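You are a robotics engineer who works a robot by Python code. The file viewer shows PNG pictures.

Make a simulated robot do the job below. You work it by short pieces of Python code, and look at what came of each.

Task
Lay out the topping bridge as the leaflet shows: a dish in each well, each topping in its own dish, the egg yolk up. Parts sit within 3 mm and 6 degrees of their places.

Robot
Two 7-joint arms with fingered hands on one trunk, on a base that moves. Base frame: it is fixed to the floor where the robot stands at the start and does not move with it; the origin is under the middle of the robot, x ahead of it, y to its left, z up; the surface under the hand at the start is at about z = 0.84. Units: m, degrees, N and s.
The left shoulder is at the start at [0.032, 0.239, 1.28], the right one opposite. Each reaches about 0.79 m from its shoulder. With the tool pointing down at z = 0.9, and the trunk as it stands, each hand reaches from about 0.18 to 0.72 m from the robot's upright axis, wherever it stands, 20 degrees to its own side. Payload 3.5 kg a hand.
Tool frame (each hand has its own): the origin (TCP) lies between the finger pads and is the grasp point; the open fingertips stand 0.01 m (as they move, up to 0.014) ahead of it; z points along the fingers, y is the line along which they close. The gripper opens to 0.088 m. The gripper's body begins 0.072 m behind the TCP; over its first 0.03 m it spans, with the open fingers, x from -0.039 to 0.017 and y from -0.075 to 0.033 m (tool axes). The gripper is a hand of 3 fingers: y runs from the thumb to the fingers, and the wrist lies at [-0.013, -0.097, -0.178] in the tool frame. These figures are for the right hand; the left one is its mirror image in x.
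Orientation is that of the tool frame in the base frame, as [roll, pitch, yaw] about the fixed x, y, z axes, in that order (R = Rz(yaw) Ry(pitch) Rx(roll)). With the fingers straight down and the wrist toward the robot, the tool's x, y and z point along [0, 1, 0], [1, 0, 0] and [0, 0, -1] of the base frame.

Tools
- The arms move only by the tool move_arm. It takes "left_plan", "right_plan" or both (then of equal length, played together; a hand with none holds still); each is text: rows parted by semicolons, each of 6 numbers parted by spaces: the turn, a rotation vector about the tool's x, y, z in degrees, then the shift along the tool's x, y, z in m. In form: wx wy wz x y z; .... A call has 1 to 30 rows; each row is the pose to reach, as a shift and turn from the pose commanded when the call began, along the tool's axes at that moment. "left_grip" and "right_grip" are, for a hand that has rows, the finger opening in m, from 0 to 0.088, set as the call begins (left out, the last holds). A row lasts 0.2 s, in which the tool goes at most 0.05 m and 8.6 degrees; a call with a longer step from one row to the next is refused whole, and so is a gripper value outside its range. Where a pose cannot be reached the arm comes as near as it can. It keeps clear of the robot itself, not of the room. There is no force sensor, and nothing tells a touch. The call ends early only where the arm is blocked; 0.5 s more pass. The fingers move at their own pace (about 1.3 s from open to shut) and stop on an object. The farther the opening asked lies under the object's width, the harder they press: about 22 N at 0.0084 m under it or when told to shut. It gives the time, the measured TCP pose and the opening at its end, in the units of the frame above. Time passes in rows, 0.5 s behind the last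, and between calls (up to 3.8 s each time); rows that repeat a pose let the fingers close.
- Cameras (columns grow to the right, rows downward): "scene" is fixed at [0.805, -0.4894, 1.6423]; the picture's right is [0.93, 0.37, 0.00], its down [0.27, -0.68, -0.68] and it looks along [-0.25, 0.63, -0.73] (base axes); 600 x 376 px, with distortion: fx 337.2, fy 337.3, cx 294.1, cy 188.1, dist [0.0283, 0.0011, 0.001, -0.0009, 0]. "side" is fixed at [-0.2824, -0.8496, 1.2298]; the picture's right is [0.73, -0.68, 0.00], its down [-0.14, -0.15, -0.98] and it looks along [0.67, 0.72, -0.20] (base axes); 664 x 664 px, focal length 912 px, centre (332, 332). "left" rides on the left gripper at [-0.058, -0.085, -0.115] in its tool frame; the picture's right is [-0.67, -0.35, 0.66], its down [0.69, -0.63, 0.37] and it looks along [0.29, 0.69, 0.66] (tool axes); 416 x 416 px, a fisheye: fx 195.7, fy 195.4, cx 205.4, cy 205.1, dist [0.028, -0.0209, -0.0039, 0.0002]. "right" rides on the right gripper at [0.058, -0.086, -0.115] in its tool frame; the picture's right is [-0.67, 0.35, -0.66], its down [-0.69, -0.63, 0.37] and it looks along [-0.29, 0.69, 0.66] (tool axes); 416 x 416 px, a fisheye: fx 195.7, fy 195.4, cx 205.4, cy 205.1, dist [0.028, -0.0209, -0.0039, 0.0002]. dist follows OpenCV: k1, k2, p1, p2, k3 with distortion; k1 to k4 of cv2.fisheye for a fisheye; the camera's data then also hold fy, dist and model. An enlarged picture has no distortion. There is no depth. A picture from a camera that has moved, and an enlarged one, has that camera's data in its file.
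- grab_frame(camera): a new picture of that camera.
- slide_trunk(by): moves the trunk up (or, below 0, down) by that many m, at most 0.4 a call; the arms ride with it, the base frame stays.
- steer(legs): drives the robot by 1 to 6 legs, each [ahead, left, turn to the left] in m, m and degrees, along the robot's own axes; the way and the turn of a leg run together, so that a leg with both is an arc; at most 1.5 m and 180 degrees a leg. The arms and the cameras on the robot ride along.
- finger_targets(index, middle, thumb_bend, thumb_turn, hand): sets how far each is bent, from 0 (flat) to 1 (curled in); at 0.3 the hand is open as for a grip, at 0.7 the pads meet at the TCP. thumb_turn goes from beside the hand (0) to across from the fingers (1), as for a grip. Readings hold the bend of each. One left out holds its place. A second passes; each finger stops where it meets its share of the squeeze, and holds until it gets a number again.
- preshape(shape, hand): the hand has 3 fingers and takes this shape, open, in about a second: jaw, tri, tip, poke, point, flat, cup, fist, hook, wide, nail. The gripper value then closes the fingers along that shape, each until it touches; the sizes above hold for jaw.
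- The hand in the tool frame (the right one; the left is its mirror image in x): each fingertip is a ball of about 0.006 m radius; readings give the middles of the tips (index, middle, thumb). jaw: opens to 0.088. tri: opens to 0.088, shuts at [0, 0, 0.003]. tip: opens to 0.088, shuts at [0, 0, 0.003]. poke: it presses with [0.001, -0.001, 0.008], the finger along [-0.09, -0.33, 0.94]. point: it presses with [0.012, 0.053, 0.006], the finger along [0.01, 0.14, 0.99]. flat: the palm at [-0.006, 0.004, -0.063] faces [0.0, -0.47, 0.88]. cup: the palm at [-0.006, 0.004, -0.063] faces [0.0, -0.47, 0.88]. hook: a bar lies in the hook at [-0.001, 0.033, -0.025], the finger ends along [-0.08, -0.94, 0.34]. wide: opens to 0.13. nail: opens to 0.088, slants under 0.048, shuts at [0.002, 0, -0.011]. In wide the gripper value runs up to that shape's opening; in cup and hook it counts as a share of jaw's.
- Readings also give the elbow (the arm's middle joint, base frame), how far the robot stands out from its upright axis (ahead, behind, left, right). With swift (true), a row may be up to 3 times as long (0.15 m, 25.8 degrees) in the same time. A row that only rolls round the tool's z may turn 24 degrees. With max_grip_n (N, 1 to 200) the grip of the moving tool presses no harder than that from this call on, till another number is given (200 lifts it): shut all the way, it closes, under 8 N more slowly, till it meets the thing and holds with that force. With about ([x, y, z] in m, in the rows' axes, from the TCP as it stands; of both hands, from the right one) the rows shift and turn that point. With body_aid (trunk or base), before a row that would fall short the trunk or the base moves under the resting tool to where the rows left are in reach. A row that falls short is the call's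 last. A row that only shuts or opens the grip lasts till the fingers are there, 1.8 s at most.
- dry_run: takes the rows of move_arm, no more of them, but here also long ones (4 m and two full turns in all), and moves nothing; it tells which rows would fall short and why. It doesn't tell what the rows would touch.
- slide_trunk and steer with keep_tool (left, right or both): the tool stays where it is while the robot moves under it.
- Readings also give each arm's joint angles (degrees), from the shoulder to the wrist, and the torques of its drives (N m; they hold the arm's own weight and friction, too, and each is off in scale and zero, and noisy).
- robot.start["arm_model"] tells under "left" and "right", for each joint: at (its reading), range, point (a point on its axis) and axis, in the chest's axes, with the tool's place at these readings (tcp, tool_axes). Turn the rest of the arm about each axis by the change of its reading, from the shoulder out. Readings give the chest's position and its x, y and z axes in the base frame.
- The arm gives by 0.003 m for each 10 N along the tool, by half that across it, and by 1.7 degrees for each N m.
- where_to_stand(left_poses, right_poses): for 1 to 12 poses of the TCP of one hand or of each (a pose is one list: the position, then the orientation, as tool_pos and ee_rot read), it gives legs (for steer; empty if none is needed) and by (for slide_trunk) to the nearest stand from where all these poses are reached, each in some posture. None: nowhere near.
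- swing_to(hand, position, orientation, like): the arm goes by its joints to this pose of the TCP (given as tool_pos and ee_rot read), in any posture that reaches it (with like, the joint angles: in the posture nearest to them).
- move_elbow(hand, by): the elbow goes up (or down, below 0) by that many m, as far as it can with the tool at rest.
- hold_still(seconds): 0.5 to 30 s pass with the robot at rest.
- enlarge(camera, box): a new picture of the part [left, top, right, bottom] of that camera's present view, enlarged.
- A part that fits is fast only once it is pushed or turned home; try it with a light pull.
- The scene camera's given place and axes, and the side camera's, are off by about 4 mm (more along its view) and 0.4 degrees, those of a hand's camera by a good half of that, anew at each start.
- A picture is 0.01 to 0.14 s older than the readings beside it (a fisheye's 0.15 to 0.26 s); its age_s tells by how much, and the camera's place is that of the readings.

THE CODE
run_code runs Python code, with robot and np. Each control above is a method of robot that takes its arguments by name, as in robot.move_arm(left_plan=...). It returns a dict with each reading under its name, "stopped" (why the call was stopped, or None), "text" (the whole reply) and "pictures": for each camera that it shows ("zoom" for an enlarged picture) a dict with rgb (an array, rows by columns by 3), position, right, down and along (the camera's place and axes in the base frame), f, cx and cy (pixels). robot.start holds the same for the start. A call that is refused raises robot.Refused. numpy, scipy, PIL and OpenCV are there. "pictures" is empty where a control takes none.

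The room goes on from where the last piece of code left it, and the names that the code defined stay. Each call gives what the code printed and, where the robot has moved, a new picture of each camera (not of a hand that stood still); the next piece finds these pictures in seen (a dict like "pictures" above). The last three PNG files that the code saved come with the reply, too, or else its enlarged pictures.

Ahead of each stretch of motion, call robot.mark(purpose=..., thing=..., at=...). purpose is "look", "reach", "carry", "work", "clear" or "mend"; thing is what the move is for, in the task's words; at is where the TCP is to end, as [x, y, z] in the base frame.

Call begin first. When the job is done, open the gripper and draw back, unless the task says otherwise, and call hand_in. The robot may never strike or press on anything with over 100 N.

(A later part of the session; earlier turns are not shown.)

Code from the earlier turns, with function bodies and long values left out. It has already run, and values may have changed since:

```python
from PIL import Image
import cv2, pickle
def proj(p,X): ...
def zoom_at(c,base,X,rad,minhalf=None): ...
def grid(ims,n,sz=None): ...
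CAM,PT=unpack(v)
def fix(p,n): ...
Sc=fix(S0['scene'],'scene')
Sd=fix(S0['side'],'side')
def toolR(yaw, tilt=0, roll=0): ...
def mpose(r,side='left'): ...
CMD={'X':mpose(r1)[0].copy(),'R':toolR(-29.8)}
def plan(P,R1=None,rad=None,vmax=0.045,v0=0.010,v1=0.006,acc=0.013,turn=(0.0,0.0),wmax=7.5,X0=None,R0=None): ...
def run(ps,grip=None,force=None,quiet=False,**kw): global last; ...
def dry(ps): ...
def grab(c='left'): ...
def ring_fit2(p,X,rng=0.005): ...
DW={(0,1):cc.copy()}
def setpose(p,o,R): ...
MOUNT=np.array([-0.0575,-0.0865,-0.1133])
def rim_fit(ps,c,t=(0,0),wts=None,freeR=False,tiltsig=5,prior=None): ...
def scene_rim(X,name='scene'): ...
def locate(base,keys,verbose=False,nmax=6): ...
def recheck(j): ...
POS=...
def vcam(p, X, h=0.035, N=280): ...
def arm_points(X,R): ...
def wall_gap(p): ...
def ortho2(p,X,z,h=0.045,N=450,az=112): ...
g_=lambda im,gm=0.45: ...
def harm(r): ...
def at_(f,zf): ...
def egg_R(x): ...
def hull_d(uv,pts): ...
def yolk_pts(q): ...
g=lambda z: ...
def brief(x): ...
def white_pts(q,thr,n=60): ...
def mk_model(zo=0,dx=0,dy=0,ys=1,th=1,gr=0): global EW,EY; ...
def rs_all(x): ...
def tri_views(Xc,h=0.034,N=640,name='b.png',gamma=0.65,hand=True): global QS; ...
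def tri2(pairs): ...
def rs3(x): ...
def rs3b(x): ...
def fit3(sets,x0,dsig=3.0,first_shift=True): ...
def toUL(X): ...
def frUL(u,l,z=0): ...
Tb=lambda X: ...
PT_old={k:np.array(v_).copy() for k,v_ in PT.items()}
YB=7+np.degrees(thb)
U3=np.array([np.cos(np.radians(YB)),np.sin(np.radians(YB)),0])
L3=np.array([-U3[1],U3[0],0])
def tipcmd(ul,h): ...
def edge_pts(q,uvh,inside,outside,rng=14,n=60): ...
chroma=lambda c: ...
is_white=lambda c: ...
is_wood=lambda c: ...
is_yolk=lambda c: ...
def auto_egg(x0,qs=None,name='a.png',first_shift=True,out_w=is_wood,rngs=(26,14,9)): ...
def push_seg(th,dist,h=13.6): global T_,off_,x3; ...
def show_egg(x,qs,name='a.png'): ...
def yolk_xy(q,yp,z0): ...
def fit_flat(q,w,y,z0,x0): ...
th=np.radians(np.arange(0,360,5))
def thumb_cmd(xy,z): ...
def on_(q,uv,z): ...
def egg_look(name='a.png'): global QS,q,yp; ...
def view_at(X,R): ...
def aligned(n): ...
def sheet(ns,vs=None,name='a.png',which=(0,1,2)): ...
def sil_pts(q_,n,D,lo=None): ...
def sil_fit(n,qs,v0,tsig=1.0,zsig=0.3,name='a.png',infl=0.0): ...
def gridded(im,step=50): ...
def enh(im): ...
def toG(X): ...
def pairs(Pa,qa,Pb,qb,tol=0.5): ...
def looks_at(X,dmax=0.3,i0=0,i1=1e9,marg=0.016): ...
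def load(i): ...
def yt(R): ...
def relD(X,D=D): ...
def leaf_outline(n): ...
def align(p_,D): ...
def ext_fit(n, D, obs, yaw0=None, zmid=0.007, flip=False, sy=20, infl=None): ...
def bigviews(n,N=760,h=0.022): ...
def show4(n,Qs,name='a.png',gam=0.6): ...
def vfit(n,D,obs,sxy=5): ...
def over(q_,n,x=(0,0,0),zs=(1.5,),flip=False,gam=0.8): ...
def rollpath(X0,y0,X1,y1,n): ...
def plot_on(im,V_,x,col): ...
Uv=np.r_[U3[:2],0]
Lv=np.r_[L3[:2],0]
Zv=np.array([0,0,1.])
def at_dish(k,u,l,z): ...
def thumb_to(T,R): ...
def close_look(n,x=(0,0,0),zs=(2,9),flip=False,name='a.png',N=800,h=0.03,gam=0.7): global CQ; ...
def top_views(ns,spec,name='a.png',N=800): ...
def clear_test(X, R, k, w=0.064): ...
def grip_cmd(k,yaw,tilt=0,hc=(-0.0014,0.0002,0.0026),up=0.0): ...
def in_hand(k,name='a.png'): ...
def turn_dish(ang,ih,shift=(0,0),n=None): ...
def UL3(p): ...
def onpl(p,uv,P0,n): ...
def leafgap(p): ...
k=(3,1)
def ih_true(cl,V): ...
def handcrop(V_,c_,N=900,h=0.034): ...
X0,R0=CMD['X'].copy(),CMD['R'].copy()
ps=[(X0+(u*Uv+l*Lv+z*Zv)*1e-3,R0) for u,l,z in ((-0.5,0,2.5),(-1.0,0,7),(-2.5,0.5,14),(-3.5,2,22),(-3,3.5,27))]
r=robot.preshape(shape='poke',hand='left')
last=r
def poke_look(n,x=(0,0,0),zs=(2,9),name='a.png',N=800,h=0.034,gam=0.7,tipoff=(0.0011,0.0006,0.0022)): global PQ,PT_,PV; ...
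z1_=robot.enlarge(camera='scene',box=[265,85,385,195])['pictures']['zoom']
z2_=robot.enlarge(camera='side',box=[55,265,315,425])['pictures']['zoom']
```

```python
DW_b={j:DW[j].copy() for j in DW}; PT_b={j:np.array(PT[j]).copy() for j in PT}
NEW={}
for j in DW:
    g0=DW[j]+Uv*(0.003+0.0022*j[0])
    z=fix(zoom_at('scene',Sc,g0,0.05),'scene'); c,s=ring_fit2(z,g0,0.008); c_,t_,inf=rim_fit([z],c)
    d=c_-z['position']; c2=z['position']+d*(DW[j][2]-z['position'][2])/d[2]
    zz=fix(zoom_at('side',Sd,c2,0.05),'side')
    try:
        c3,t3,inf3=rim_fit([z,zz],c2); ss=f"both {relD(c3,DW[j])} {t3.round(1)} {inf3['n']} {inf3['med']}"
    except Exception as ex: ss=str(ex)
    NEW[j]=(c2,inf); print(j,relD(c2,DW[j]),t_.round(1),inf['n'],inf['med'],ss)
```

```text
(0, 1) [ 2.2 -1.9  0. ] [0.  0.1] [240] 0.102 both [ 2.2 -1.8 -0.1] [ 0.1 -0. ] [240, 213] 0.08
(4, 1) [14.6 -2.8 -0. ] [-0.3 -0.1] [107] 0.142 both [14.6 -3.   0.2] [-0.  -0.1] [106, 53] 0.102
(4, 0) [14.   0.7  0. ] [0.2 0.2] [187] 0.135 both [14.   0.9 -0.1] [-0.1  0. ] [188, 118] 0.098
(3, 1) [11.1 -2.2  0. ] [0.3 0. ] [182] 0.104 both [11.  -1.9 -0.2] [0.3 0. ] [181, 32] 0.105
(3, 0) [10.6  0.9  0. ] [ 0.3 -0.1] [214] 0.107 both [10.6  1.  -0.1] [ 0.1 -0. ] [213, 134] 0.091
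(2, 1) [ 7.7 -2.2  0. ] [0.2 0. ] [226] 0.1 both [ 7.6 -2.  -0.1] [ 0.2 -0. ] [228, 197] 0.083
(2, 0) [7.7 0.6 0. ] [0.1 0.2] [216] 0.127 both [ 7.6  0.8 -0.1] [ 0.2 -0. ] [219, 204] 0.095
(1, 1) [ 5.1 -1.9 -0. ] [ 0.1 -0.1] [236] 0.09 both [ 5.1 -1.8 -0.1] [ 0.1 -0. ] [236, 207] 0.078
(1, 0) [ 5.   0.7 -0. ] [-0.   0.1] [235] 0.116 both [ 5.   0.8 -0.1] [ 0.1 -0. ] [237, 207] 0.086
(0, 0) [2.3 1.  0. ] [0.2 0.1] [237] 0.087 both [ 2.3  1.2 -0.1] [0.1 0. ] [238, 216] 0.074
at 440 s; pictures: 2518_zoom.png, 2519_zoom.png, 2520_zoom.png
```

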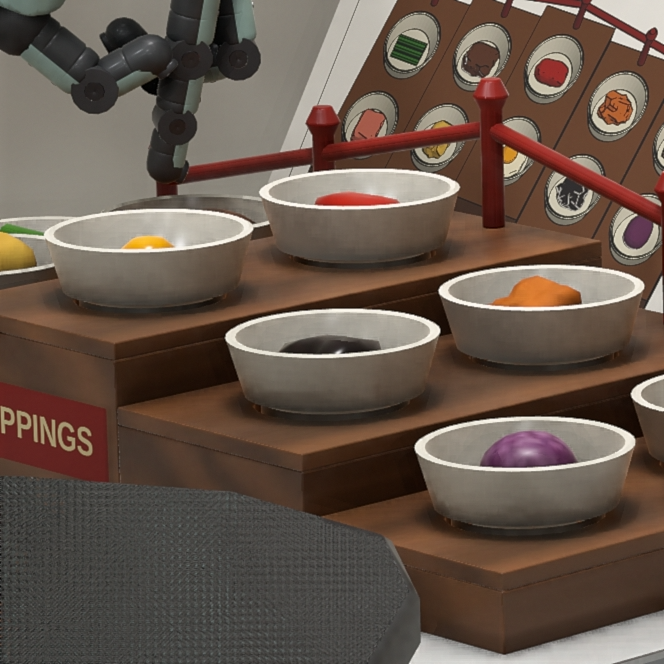

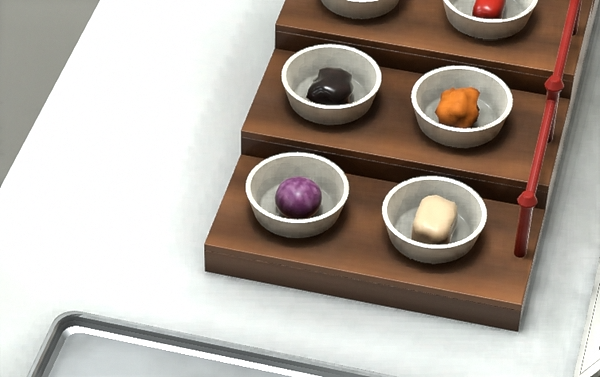

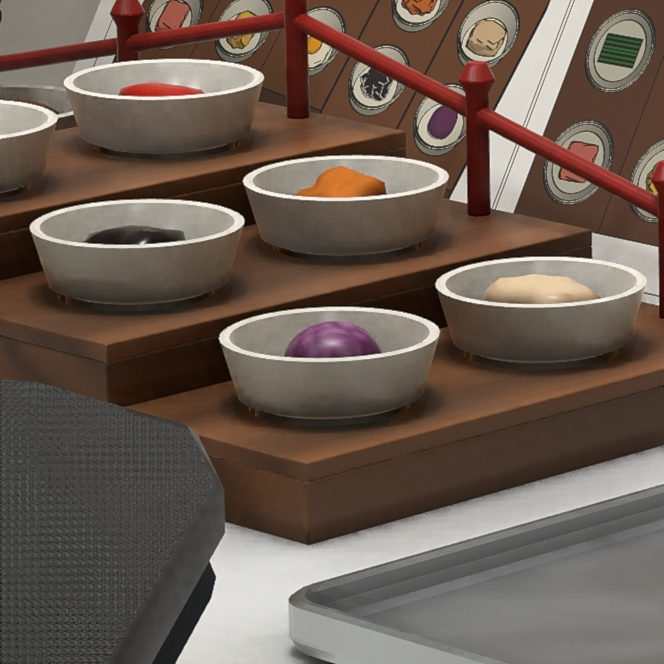

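```python
ks=[j for j in DW if NEW[j][1]['n'][0]>150]
A_=np.array([DW_b[j][:2] for j in ks]); B_=np.array([NEW[j][0][:2] for j in ks]); ca,cb=A_.mean(0),B_.mean(0)
H_=(A_-ca).T@(B_-cb); ang=np.arctan2(H_[0,1]-H_[1,0],H_[0,0]+H_[1,1]); R2_=np.array([[np.cos(ang),-np.sin(ang)],[np.sin(ang),np.cos(ang)]])
mv=lambda X: np.r_[R2_@(np.array(X)[:2]-ca)+cb,X[2]]
print('turn',np.degrees(ang),'shift',(cb-ca)*1e3); print(U3,L3,Uv,Lv,YB)
for j in DW: print(j,((NEW[j][0]-mv(DW_b[j]))*1e3).round(1))
for j in PT:
    if j[0]=='w': PT[j]=mv(PT_b[j])
for j in DW: DW[j]=NEW[j][0] if j in ks else mv(DW_b[j])
YB=YB+np.degrees(ang); Uv=np.array([np.cos(np.radians(YB)),np.sin(np.radians(YB)),0]); Lv=np.array([-Uv[1],Uv[0],0]); U3=Uv.copy(); L3=Lv.copy()
print('total since start',[(j,((PT[j]-PT_old[j])*1e3).round(1)) for j in [('w',(0,0)),('w',(2,0)),('w',(4,1))]])
P_=grab(); o_,R_=locate(P_,[('p',j) for j in DW],nmax=8)
ims=[]; ims2=[]; AV={}
for n in ['green','brown','red','orange','tan','pink','yellow','egg','black','purple']:
    D_=DW[POS[n]]; Xc=D_-[0,0,0.007]
    V=align(setpose(zoom_at('left',P_,Xc,0.036),o_,R_),D_); s_=align(fix(zoom_at('scene',Sc,Xc,0.036),'scene'),D_)
    AV[n]=[vcam(V,Xc,0.03,600),vcam(s_,Xc,0.03,600)]
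def sheet2(ns,name,xs={}):
    Image.fromarray(grid([gridded(over(AV[n][i_],n,xs.get(n,(0,0,0)),(2,9) if n!='egg' else (2,),gam=0.75)) for i_ in (0,1) for n in ns],len(ns))).save(name)
sheet2(['green','brown','red'],'a.png',{'brown':(4.2,3.3,0)}); sheet2(['pink','yellow','egg'],'b.png',{'yellow':(2,1.2,0)}); sheet2(['orange','tan','black','purple'],'c.png')
```

```text
turn -2.1262808845949186 shift [7.2987 0.5412]
[0.9899 0.1417 0.    ] [-0.1417  0.9899  0.    ] [0.9899 0.1417 0.    ] [-0.1417  0.9899  0.    ] 8.146820109130731
(0, 1) [0.1 0.1 0. ]
(4, 1) [ 0.9 -0.6 -0. ]
(4, 0) [0.2 0.  0. ]
(3, 1) [ 0.3 -0.1  0. ]
(3, 0) [-0.2  0.1  0. ]
(2, 1) [-0.3 -0.2  0. ]
(2, 0) [-0.2 -0.3  0. ]
(1, 1) [ 0.   0.1 -0. ]
(1, 0) [-0.  -0.1 -0. ]
(0, 0) [0.1 0.2 0. ]
total since start [(('w', (0, 0)), array([8.6, 3.1, 0. ])), (('w', (2, 0)), array([11.2,  3.4,  0. ])), (('w', (4, 1)), array([14. ,  2.4,  0. ]))]
 pnp n 8 [-1.7  0.7  1.1] [0.05 0.04 0.11] maxres 1.4 hand-cmd [-0.9 -1.5  3.6] sd [0.36 0.37 0.29]
  align [-0.5  0.3 -0.2] [240] 0.032
  align [-0.9  0.1  0.4] [104] 0.148
  align [0.1 0.  0.1] [193] 0.045
  align [ 0.1  0.  -0. ] [186] 0.105
  align [-0.1 -0.3  0.1] [240] 0.042
  align [-0. -0. -0.] [235] 0.128
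  align [-0.1 -0.1  0. ] [238] 0.059
  align [0. 0. 0.] [240] 0.093
  align [-0.2 -0.1 -0.1] [222] 0.106
  align [-0.   0.   0.1] [238] 0.095
  align [ 0.2 -0.   0. ] [240] 0.05
  align [ 0. -0. -0.] [187] 0.125
  align [ 0.1 -0.1  0. ] [240] 0.026
  align [ 0. -0. -0.] [214] 0.094
  align [-0. -0.  0.] [239] 0.047
  align [ 0. -0. -0.] [218] 0.098
  align [-0.2  0.  -0.1] [238] 0.054
  align [ 0. -0. -0.] [236] 0.099
  align [-0.2  0.  -0.1] [190] 0.156
  align [ 0. -0. -0.] [238] 0.078
at 440 s; pictures: a.png, b.png
```

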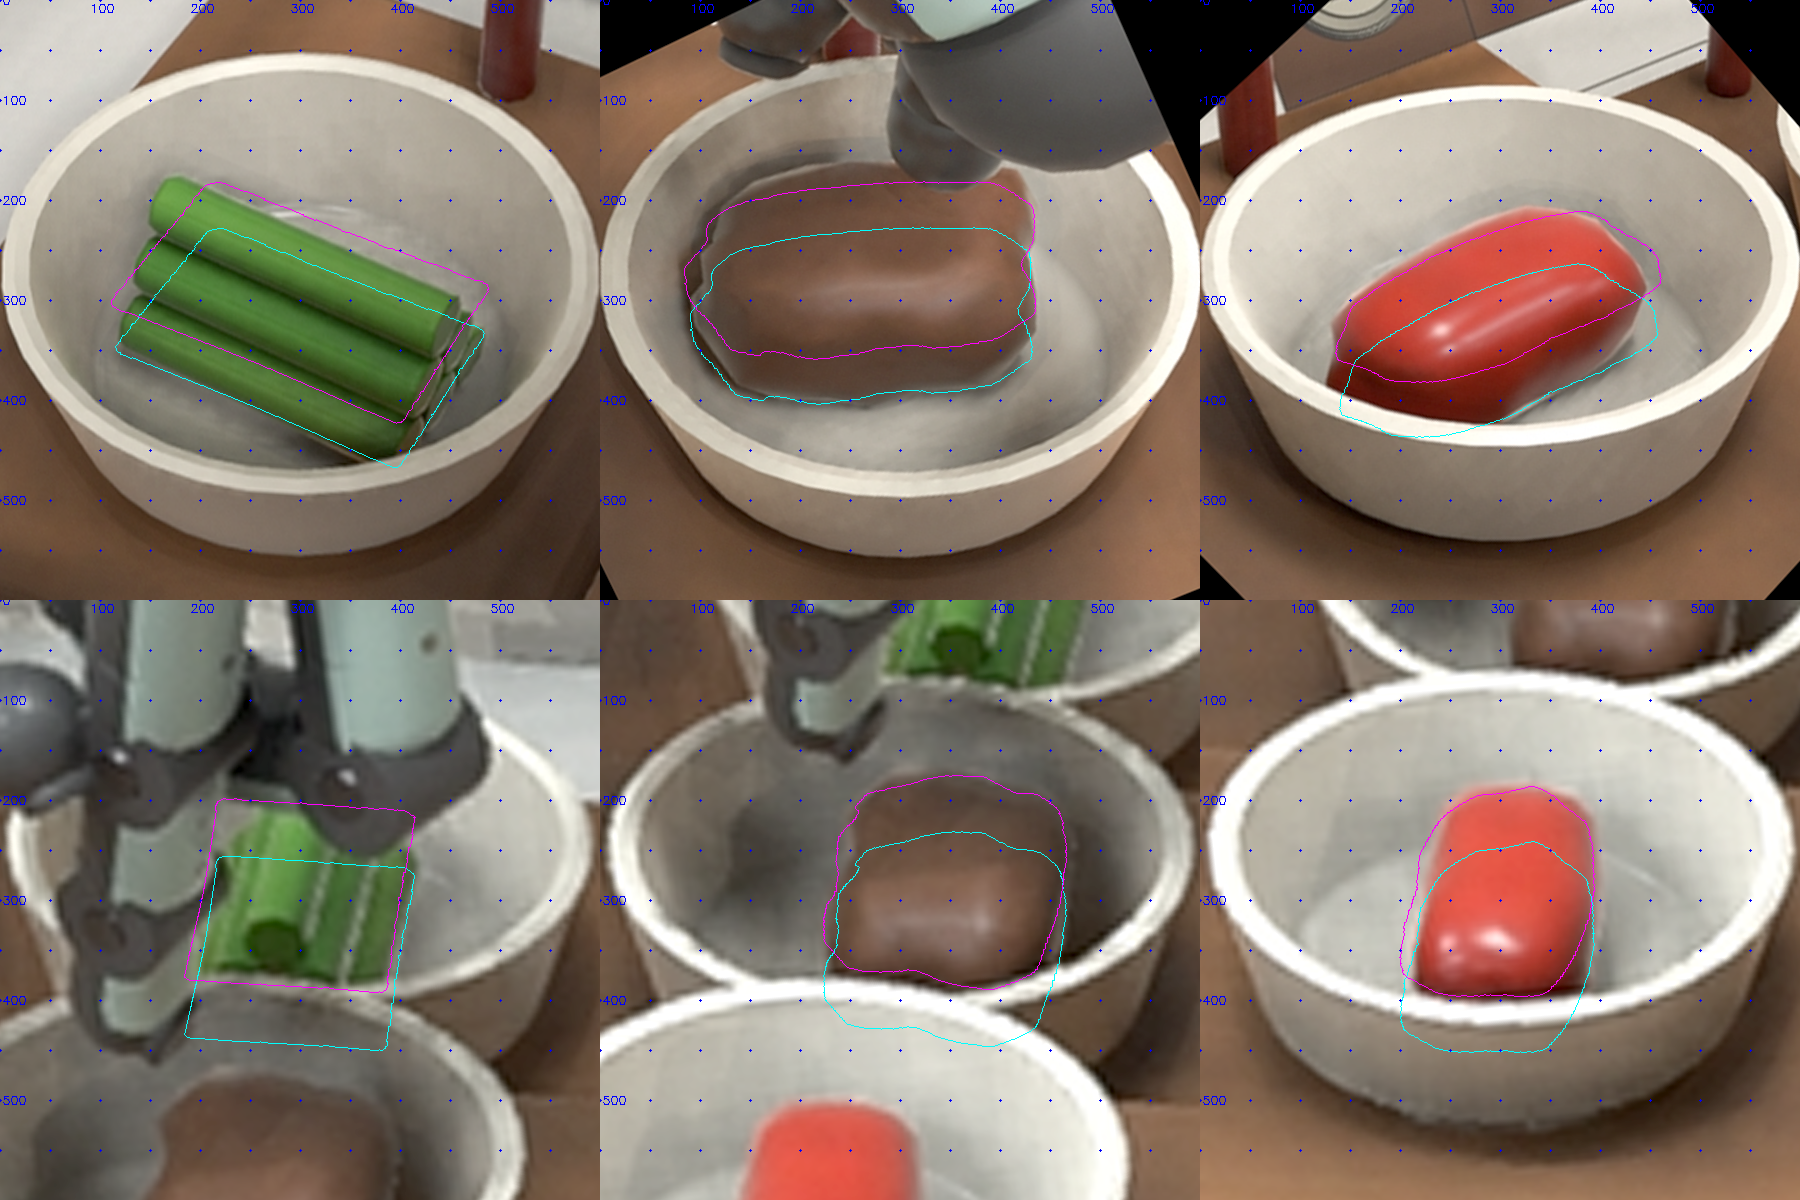

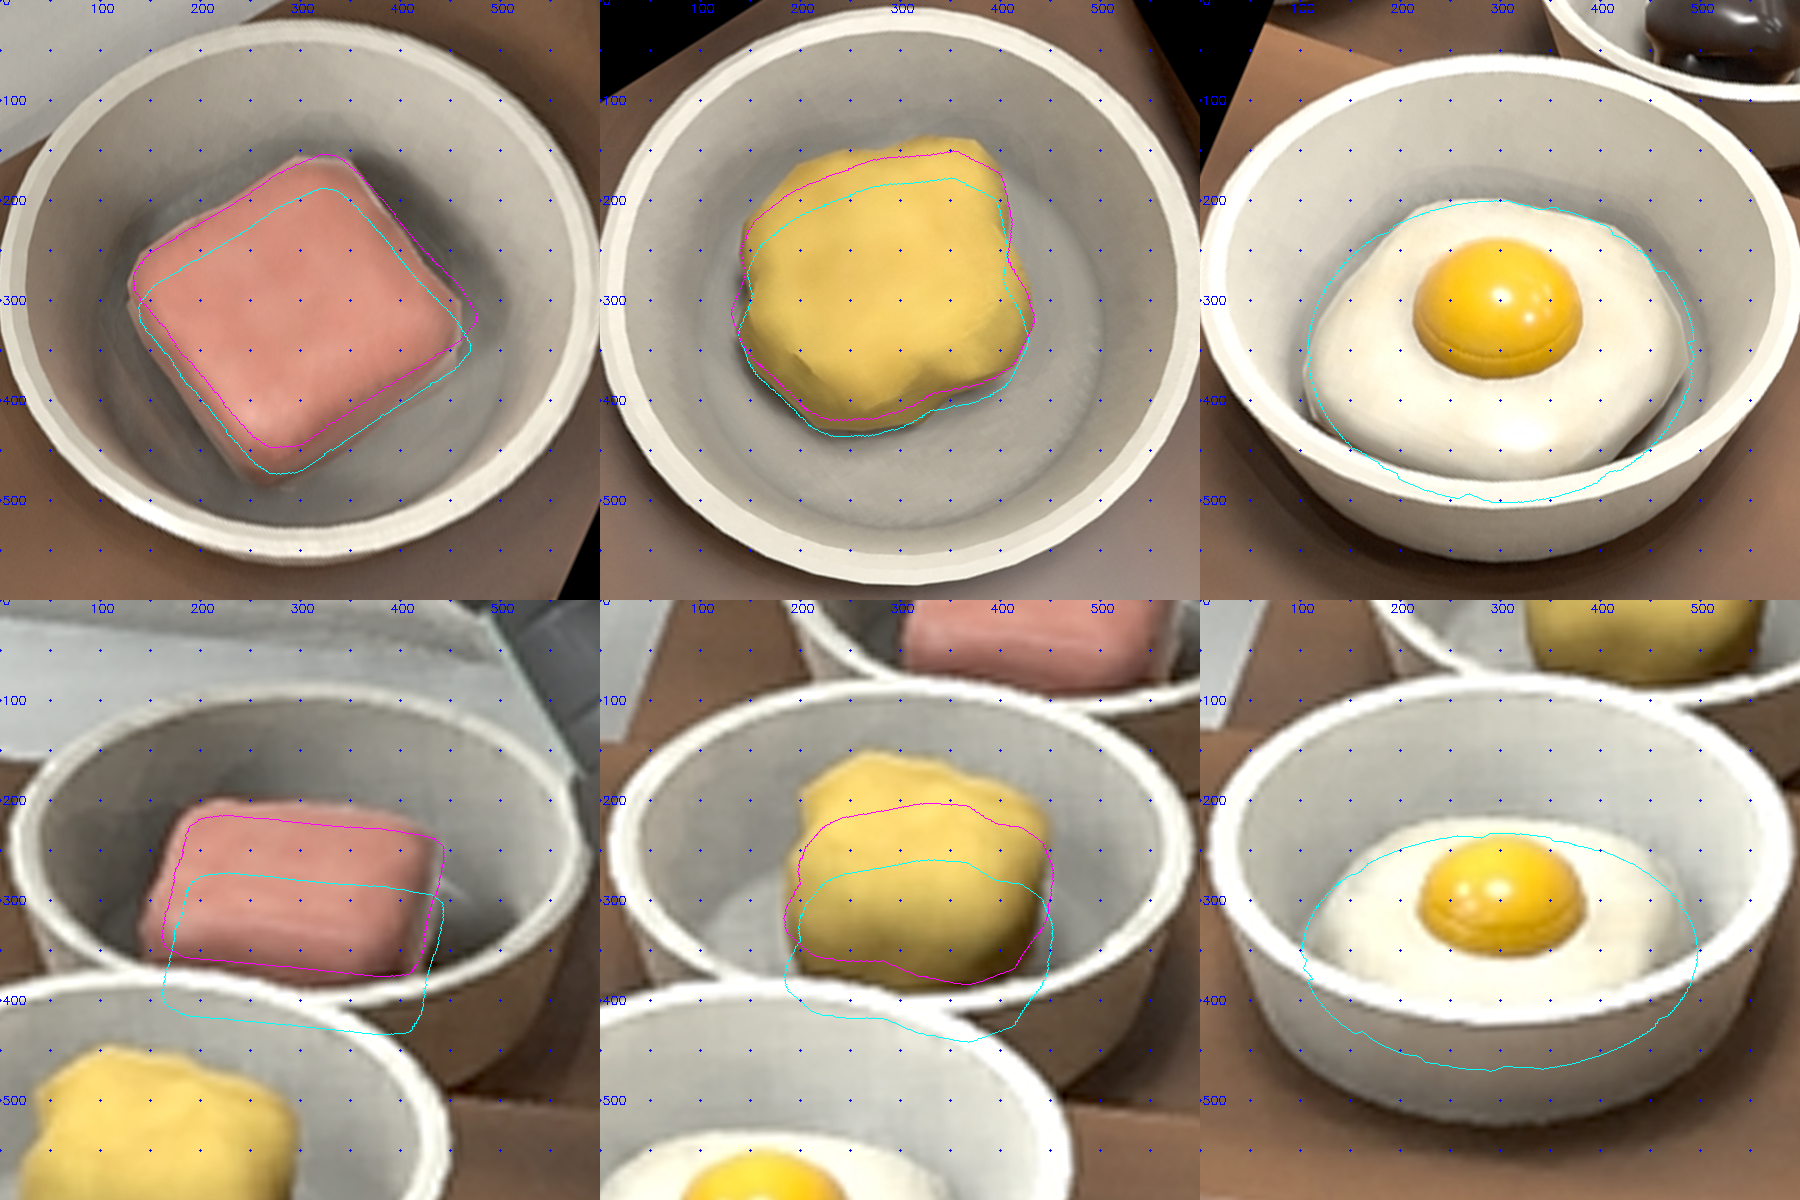

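View /workdir/runs/start0/c.png

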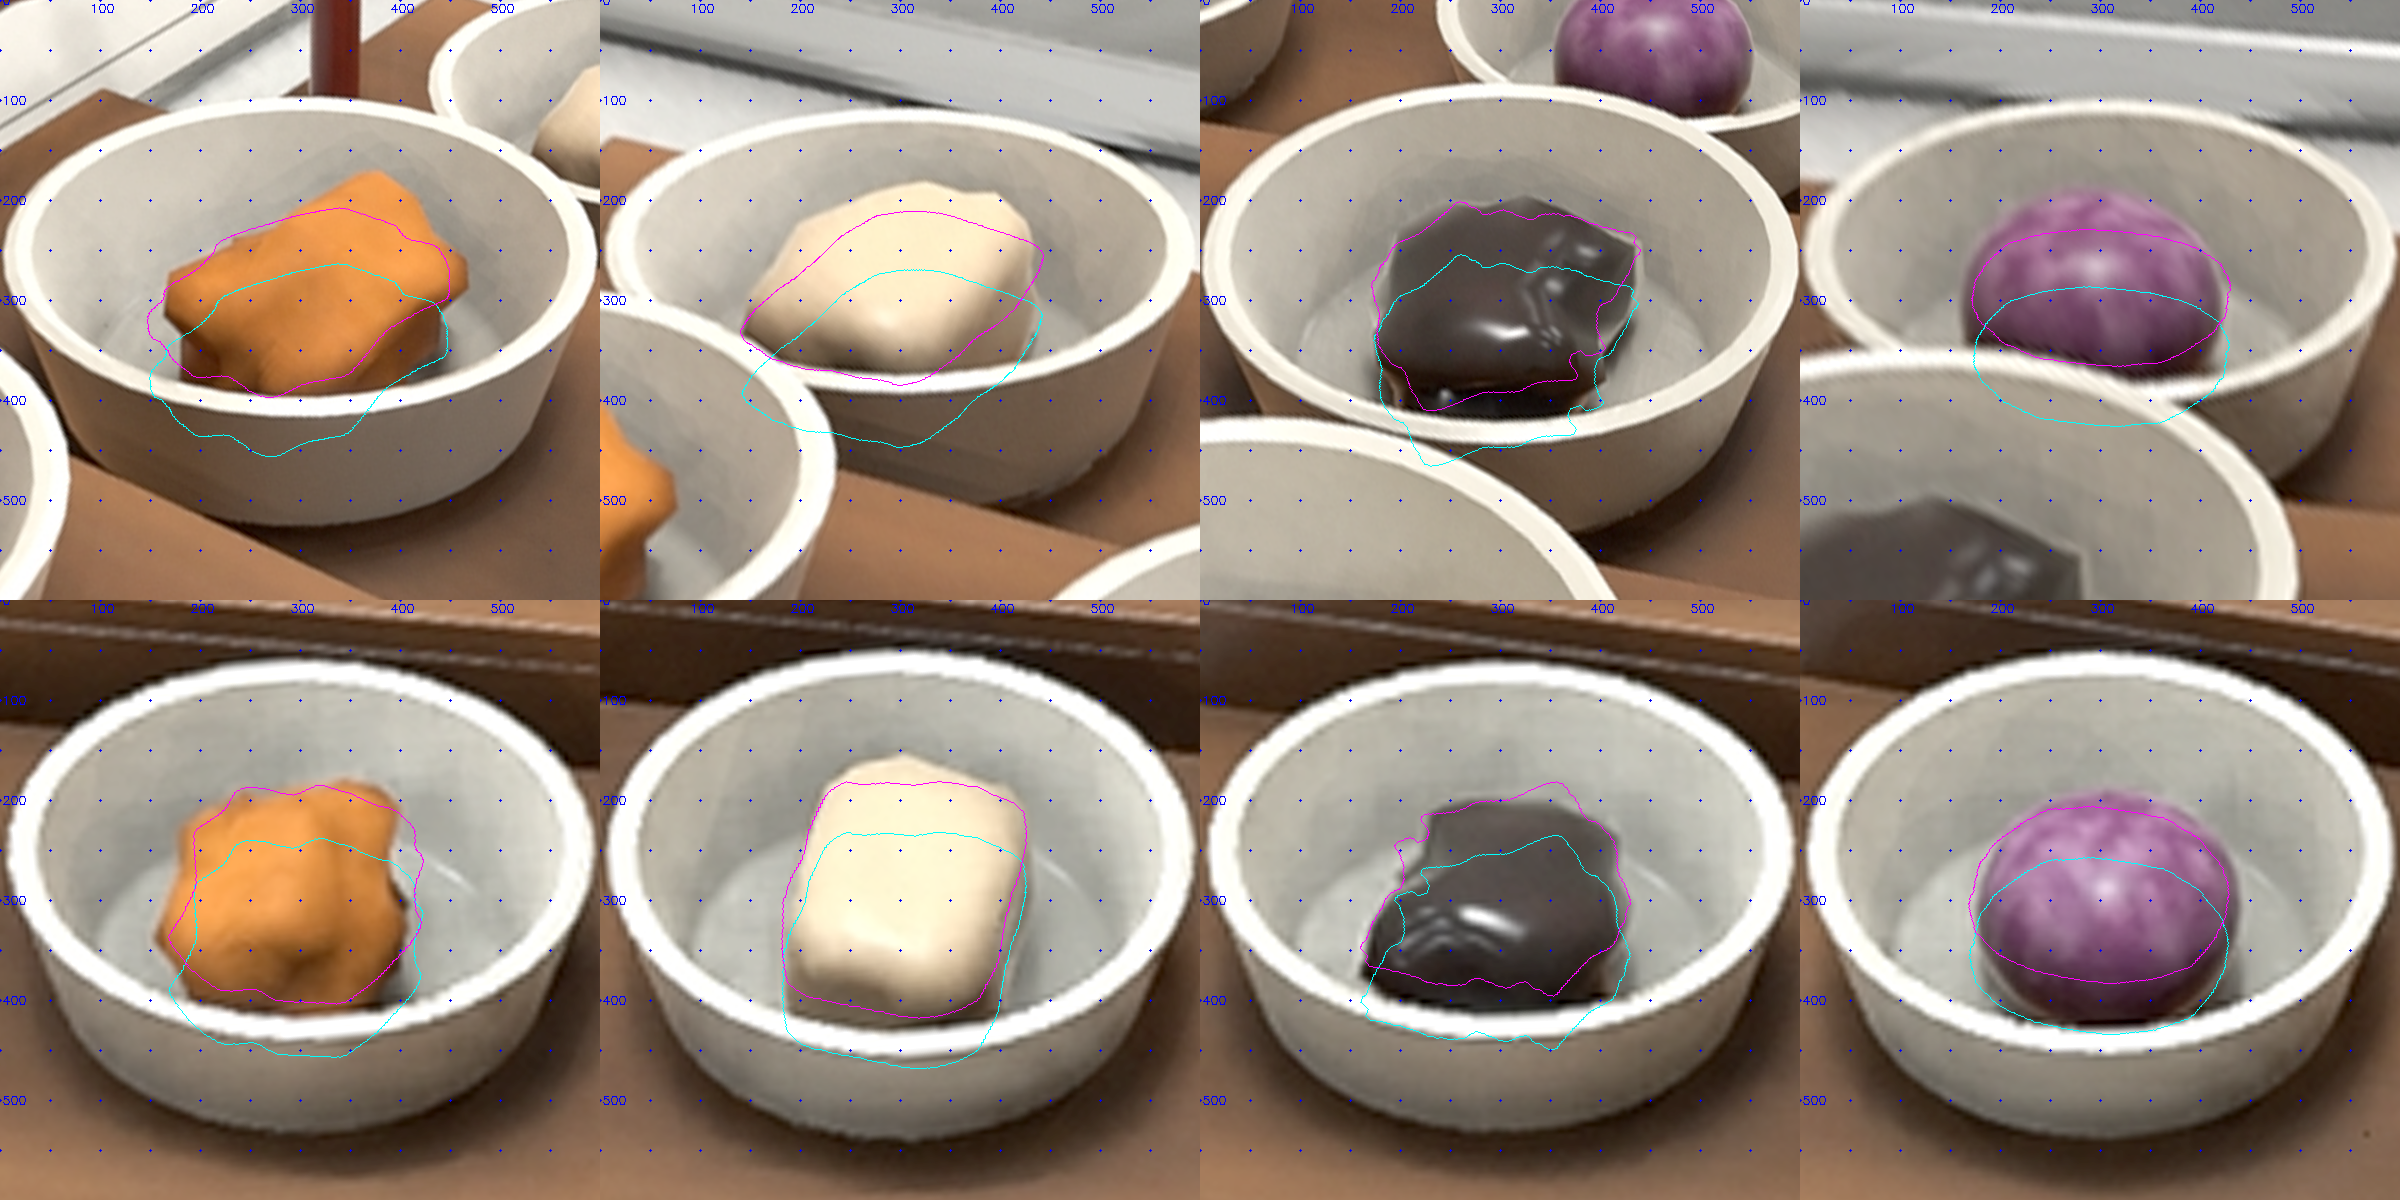

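```python
k=(3,1)
print(robot.dry_run(left_plan='0 0 0 0 0 0')['text']); print(CMD['X']+np.array(last['left_fingertips'])@CMD['R'].T)
T=poke_look('brown',(4.2,3.3,0))
N=800
ims=[]
for n,z in (('green',3),('green',12)):
    D_=DW[POS[n]]; im=g_(ortho2(AV[n][0],D_,D_[2]-0.0153+z*1e-3,h=0.025,N=N,az=YB),0.7).copy(); ims.append(gridded(im))
Image.fromarray(np.hstack(ims)).save('d.png')
```

```text
every row is in reach
left fingertips at the last pose, as now bent (base frame): [[0.572, 0.533, 0.916], [0.567, 0.546, 0.954], [0.562, 0.528, 0.951]]
[[0.5741 0.5354 0.9133]
 [0.5681 0.5489 0.9524]
 [0.5638 0.5308 0.9479]]
 pnp n 7 [-1.7  0.7  1.1] [0.06 0.04 0.11] maxres 1.3 hand-cmd [-0.9 -1.5  3.6] sd [0.36 0.38 0.29]
 dish (U,L,z) [-0.2  0.  -0. ] tilt [-0.1  0.1] [194] 0.043
 tip (from hand camera) [-9.2  1.2 17.3]  tip(cmd) [-8.8  1.8 16.4]
at 440 s; pictures: scene, side, a.png, b.png, d.png
```

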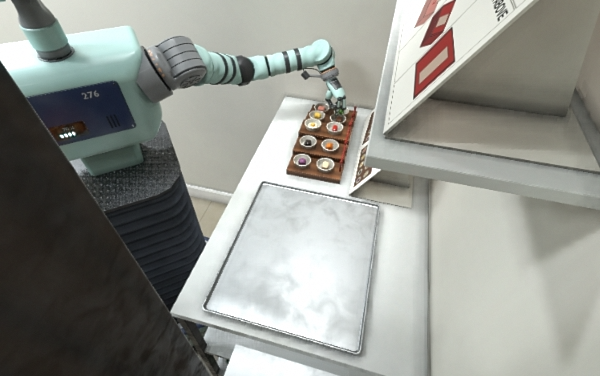

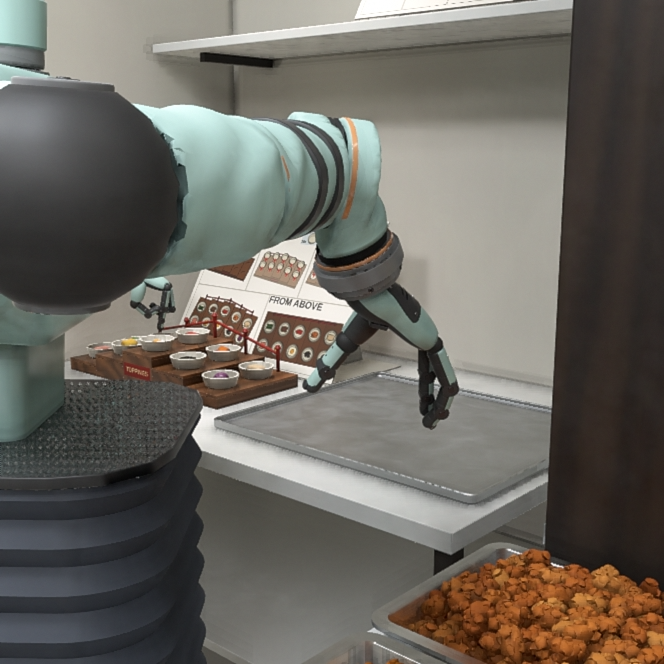

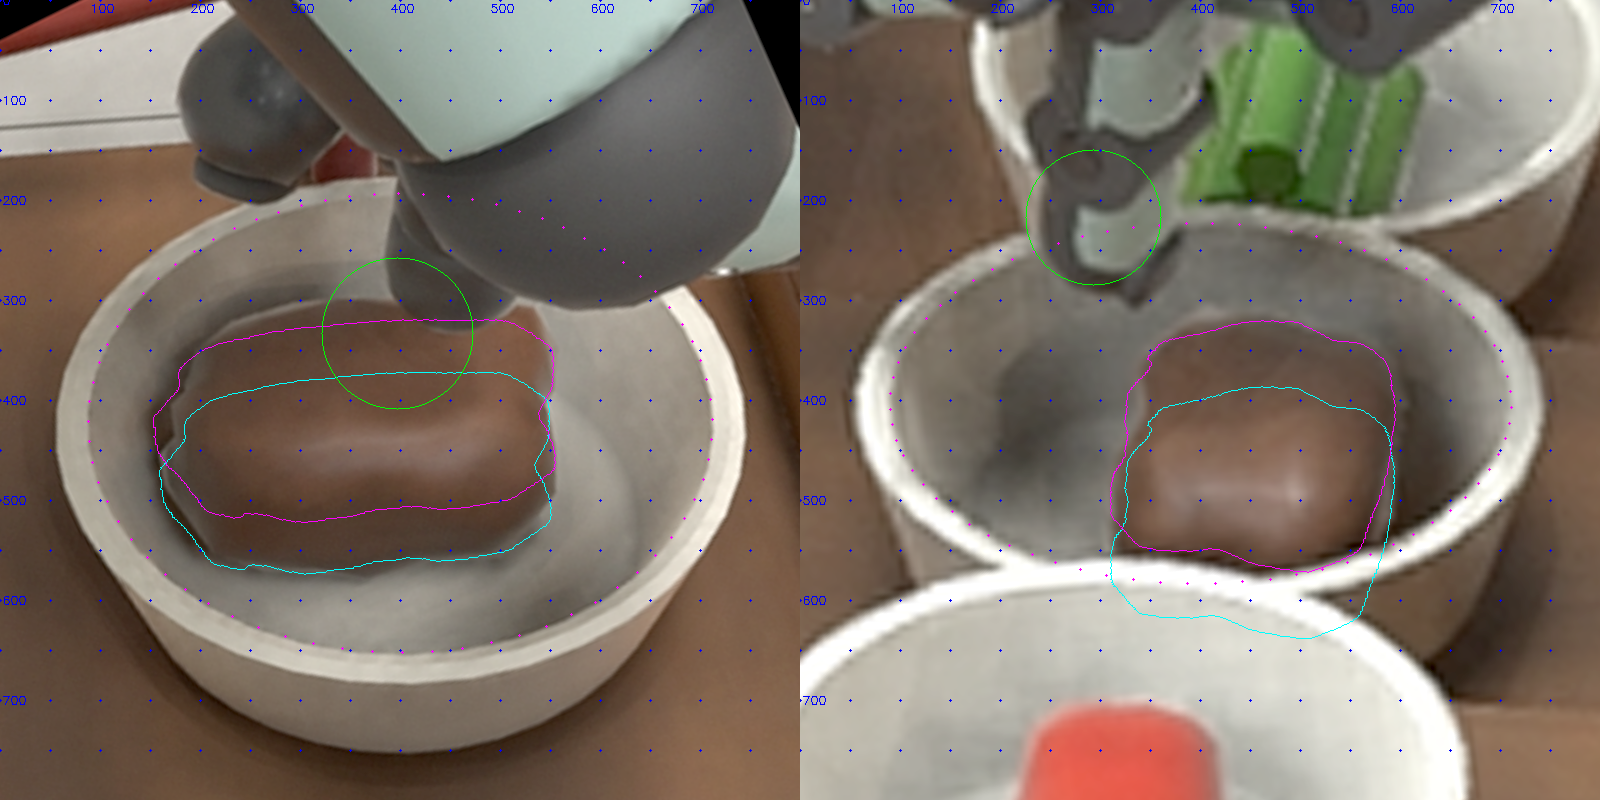

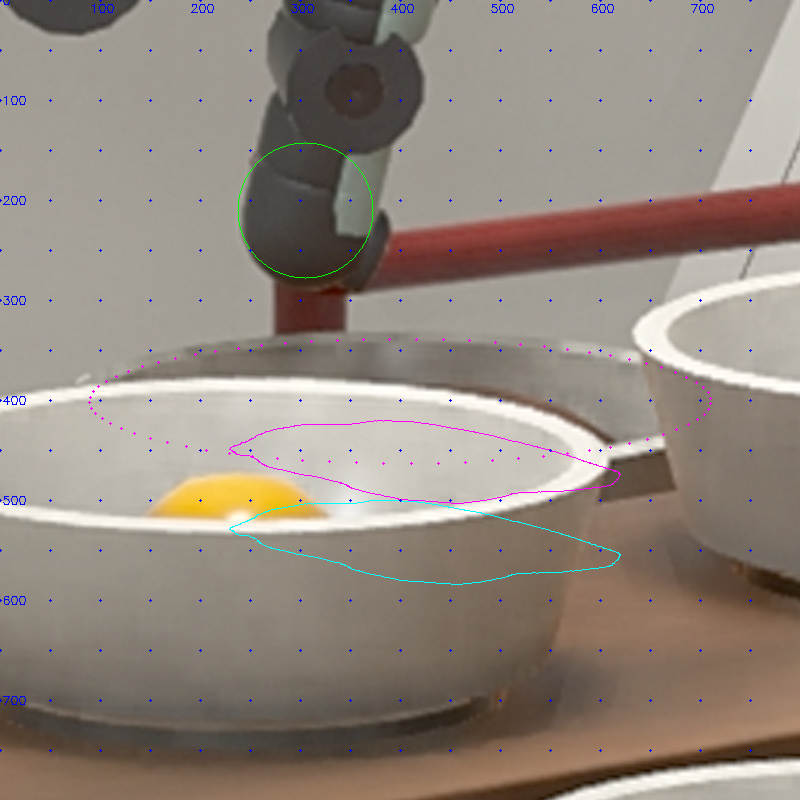

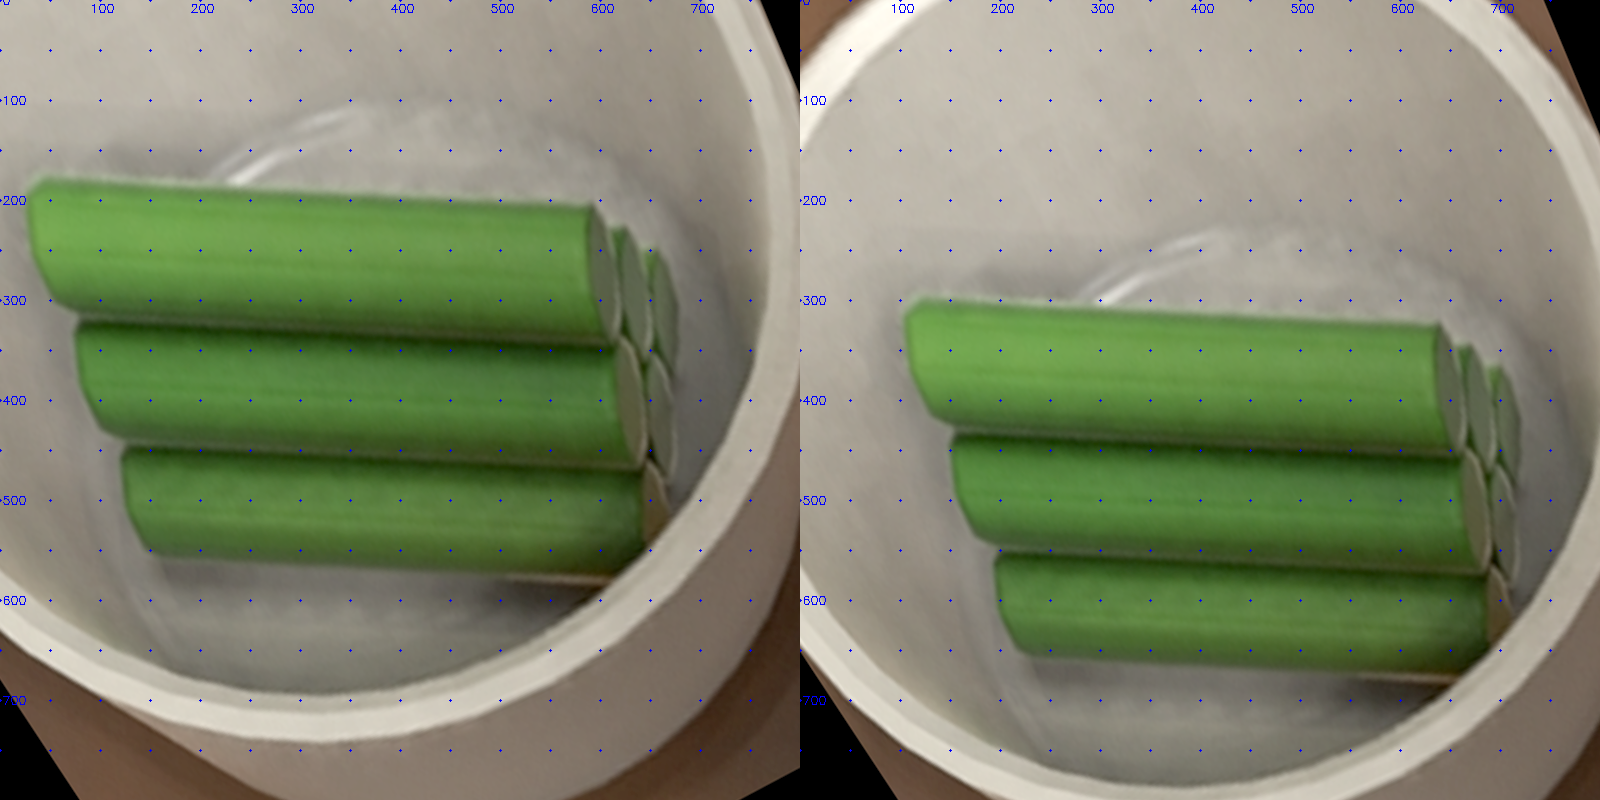

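```python
tp=np.array([-0.0025,0.0003,0.002]); RP=toolR(-10,3)
def tipc(u,l,z,R_=None,off=(0,0,0.3)): 
    R_=RP if R_ is None else R_
    return at_dish(k,u-off[0],l-off[1],z-off[2])-R_@tp
H=tipc(17.2,11.5,10.5)
ps=plan([(CMD['X']+H)/2+[0,0,0.005],H],RP,rad=[0.015],v0=0.006,v1=0.003,acc=0.008,wmax=6)
for X_,R_ in ps:
    kn=[X_+R_@np.array([x_,0.027,-0.029]) for x_ in (0.005,0.011,0.017)]
    print(relD(X_+R_@tp,DW[k]),yt(R_),'knuckle-knob',round(min(np.linalg.norm(p_-np.r_[(PT[('w',k)]+0.0516*Uv)[:2],DW[k][2]+0.0213]) for p_ in kn)*1e3-11.7,1),min(wall_gap(arm_points(X_,R_)[2])))
t=dry(ps); print(t); assert t.startswith('every')
robot.mark(purpose='mend',thing="the brown topping, pushed back to the middle of its dish",at=tipc(12.5,8,3).tolist())
r=run(ps); print(r['left_fingertips'],r['left_bend'])
T=poke_look('brown',(4.2,3.3,0))
```

```text
[-7.4  5.9 18.6] (-27.0, 3.0) knuckle-knob 29.8 0.095
[-0.2  7.5 17.6] (-22.0, 3.0) knuckle-knob 26.0 0.101
[ 6.2  8.9 15.7] (-17.0, 3.0) knuckle-knob 22.1 0.108
[13.1 10.5 12.6] (-12.0, 3.0) knuckle-knob 16.8 0.114
[17.2 11.5 10.2] (-10.0, 3.0) knuckle-knob 13.9 0.117
every row is in reach
t 441.3 rows 5 cmd [0.5989 0.5503 0.909 ] err mm [-1.7 -2.9  2.1] deg [ 0.03  0.2  -0.1 ] w 0.0001 q [-36.3, 38.0, 73.7, 71.5, 99.6, -81.6, -22.4] elbow [0.2624, 0.4059, 1.0619]
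[[-0.0023, 0.0003, 0.002], [0.008, -0.0027, -0.0399], [-0.0056, -0.0026, -0.034]] [0.71, 0.93, 1.0, 1.0]
 pnp n 7 [-2.6 -0.1  0.3] [-0.36 -0.04 -0.14] maxres 1.6 hand-cmd [-2.7 -0.5  4. ] sd [0.36 0.31 0.24]
 dish (U,L,z) [-0.2 -0.1 -0. ] tilt [-0.   0.1] [219] 0.029
 tip (from hand camera) [15.2 12.2 11.7]  tip(cmd) [17.3 11.7 10.2]
at 441 s; pictures: scene, left, side, a.png, b.png
```

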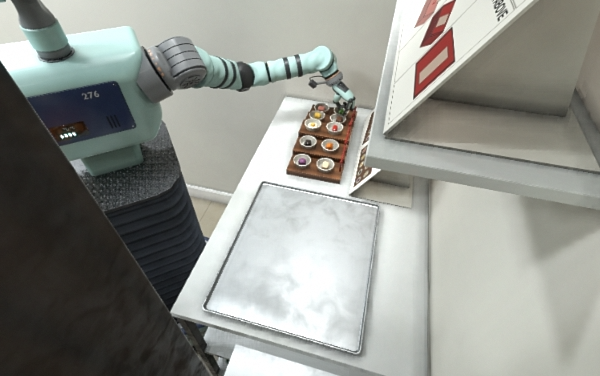

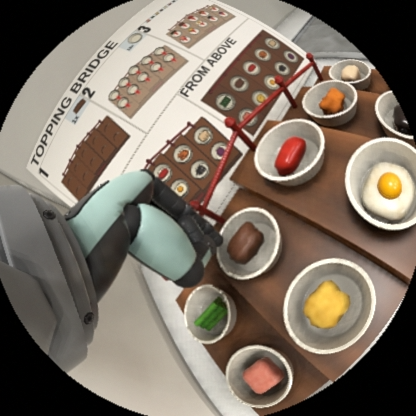

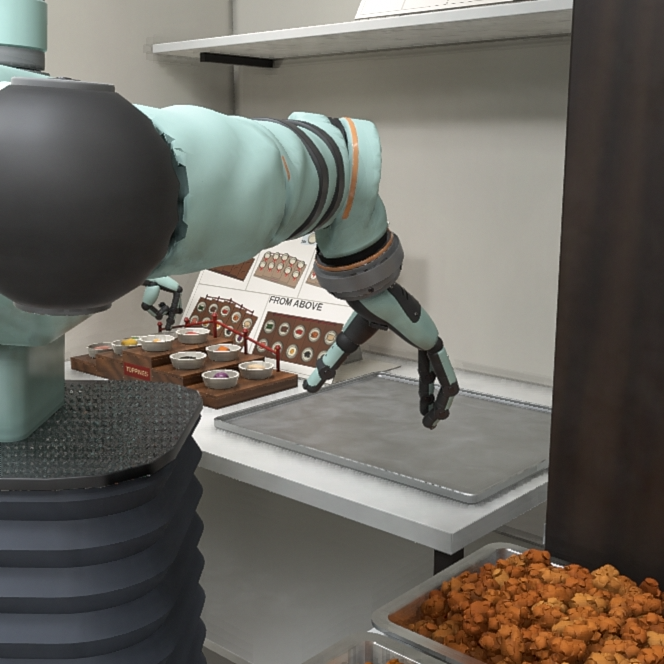

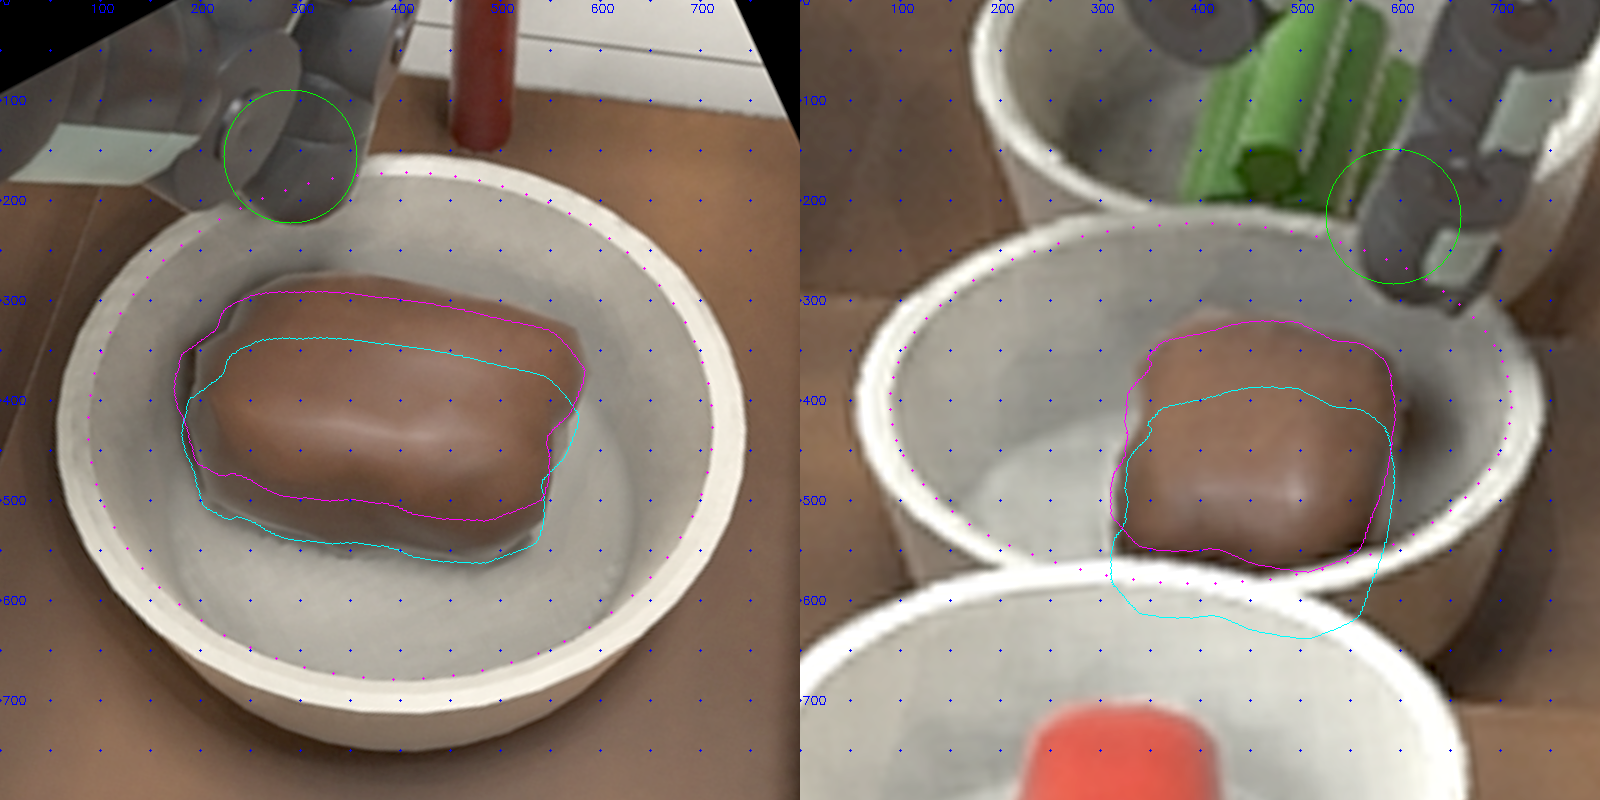

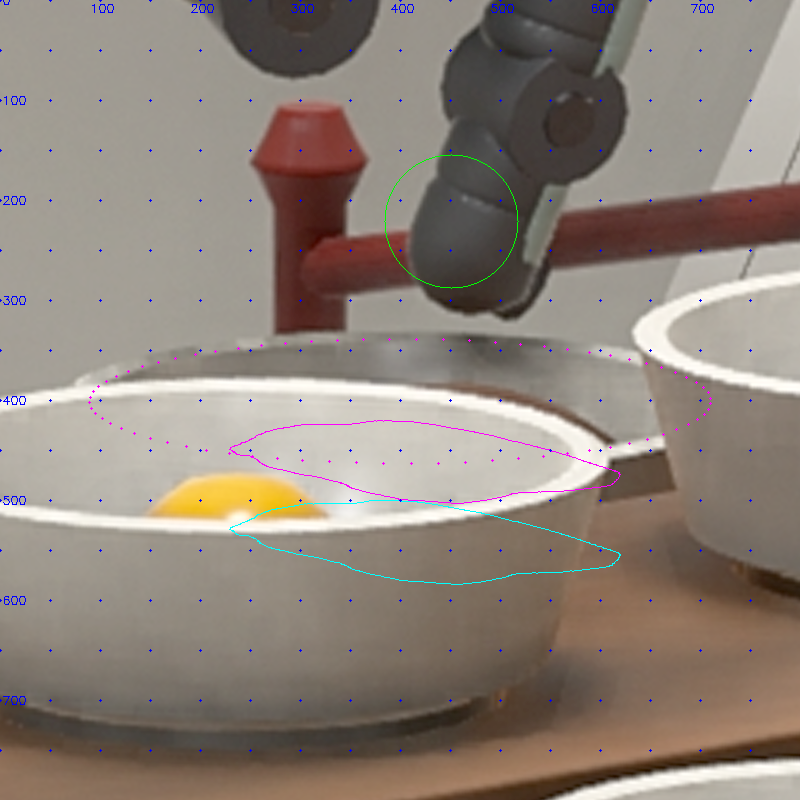

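```python
off=(0.5,0.6,-1.5)
ps=[(tipc(*p_,off=off),RP) for p_ in ((16.9,11.4,5.8),(15.8,10.5,3.7),(14.6,9.6,3.0),(13.4,8.6,3.0),(13.0,8.3,3.0))]
tq=np.array(last['left_joint torques'])
r=run(ps); print(r['left_fingertips'],r['left_bend'],'dtorque',(np.array(r['left_joint torques'])-tq).round(1))
T=poke_look('brown',(0,0,0))
```

```text
t 442.4 rows 5 cmd [0.5946 0.546  0.9033] err mm [-1.2 -3.   1.3] deg [ 0.13  0.18 -0.2 ] w 0.0001 q [-36.4, 36.6, 73.4, 73.0, 99.1, -81.1, -22.4] elbow [0.2596, 0.4052, 1.0591]
[[-0.0023, 0.0003, 0.002], [0.008, -0.0027, -0.0399], [-0.0056, -0.0026, -0.034]] [0.71, 0.93, 1.0, 1.0] dtorque [ 0.1  0.3 -0.2 -0.6  0.1 -0.  -0. ]
 pnp n 7 [0.5 0.5 0.1] [0.12 0.05 0.1 ] maxres 1.9 hand-cmd [-0.7  0.3  2.7] sd [0.32 0.28 0.21]
 dish (U,L,z) [-0.2 -0.1 -0.1] tilt [ 0. -0.] [203] 0.028
 tip (from hand camera) [12.7  9.1  4.8]  tip(cmd) [12.6  7.9  4.5]
at 442 s; pictures: scene, left, side, a.png, b.png
```

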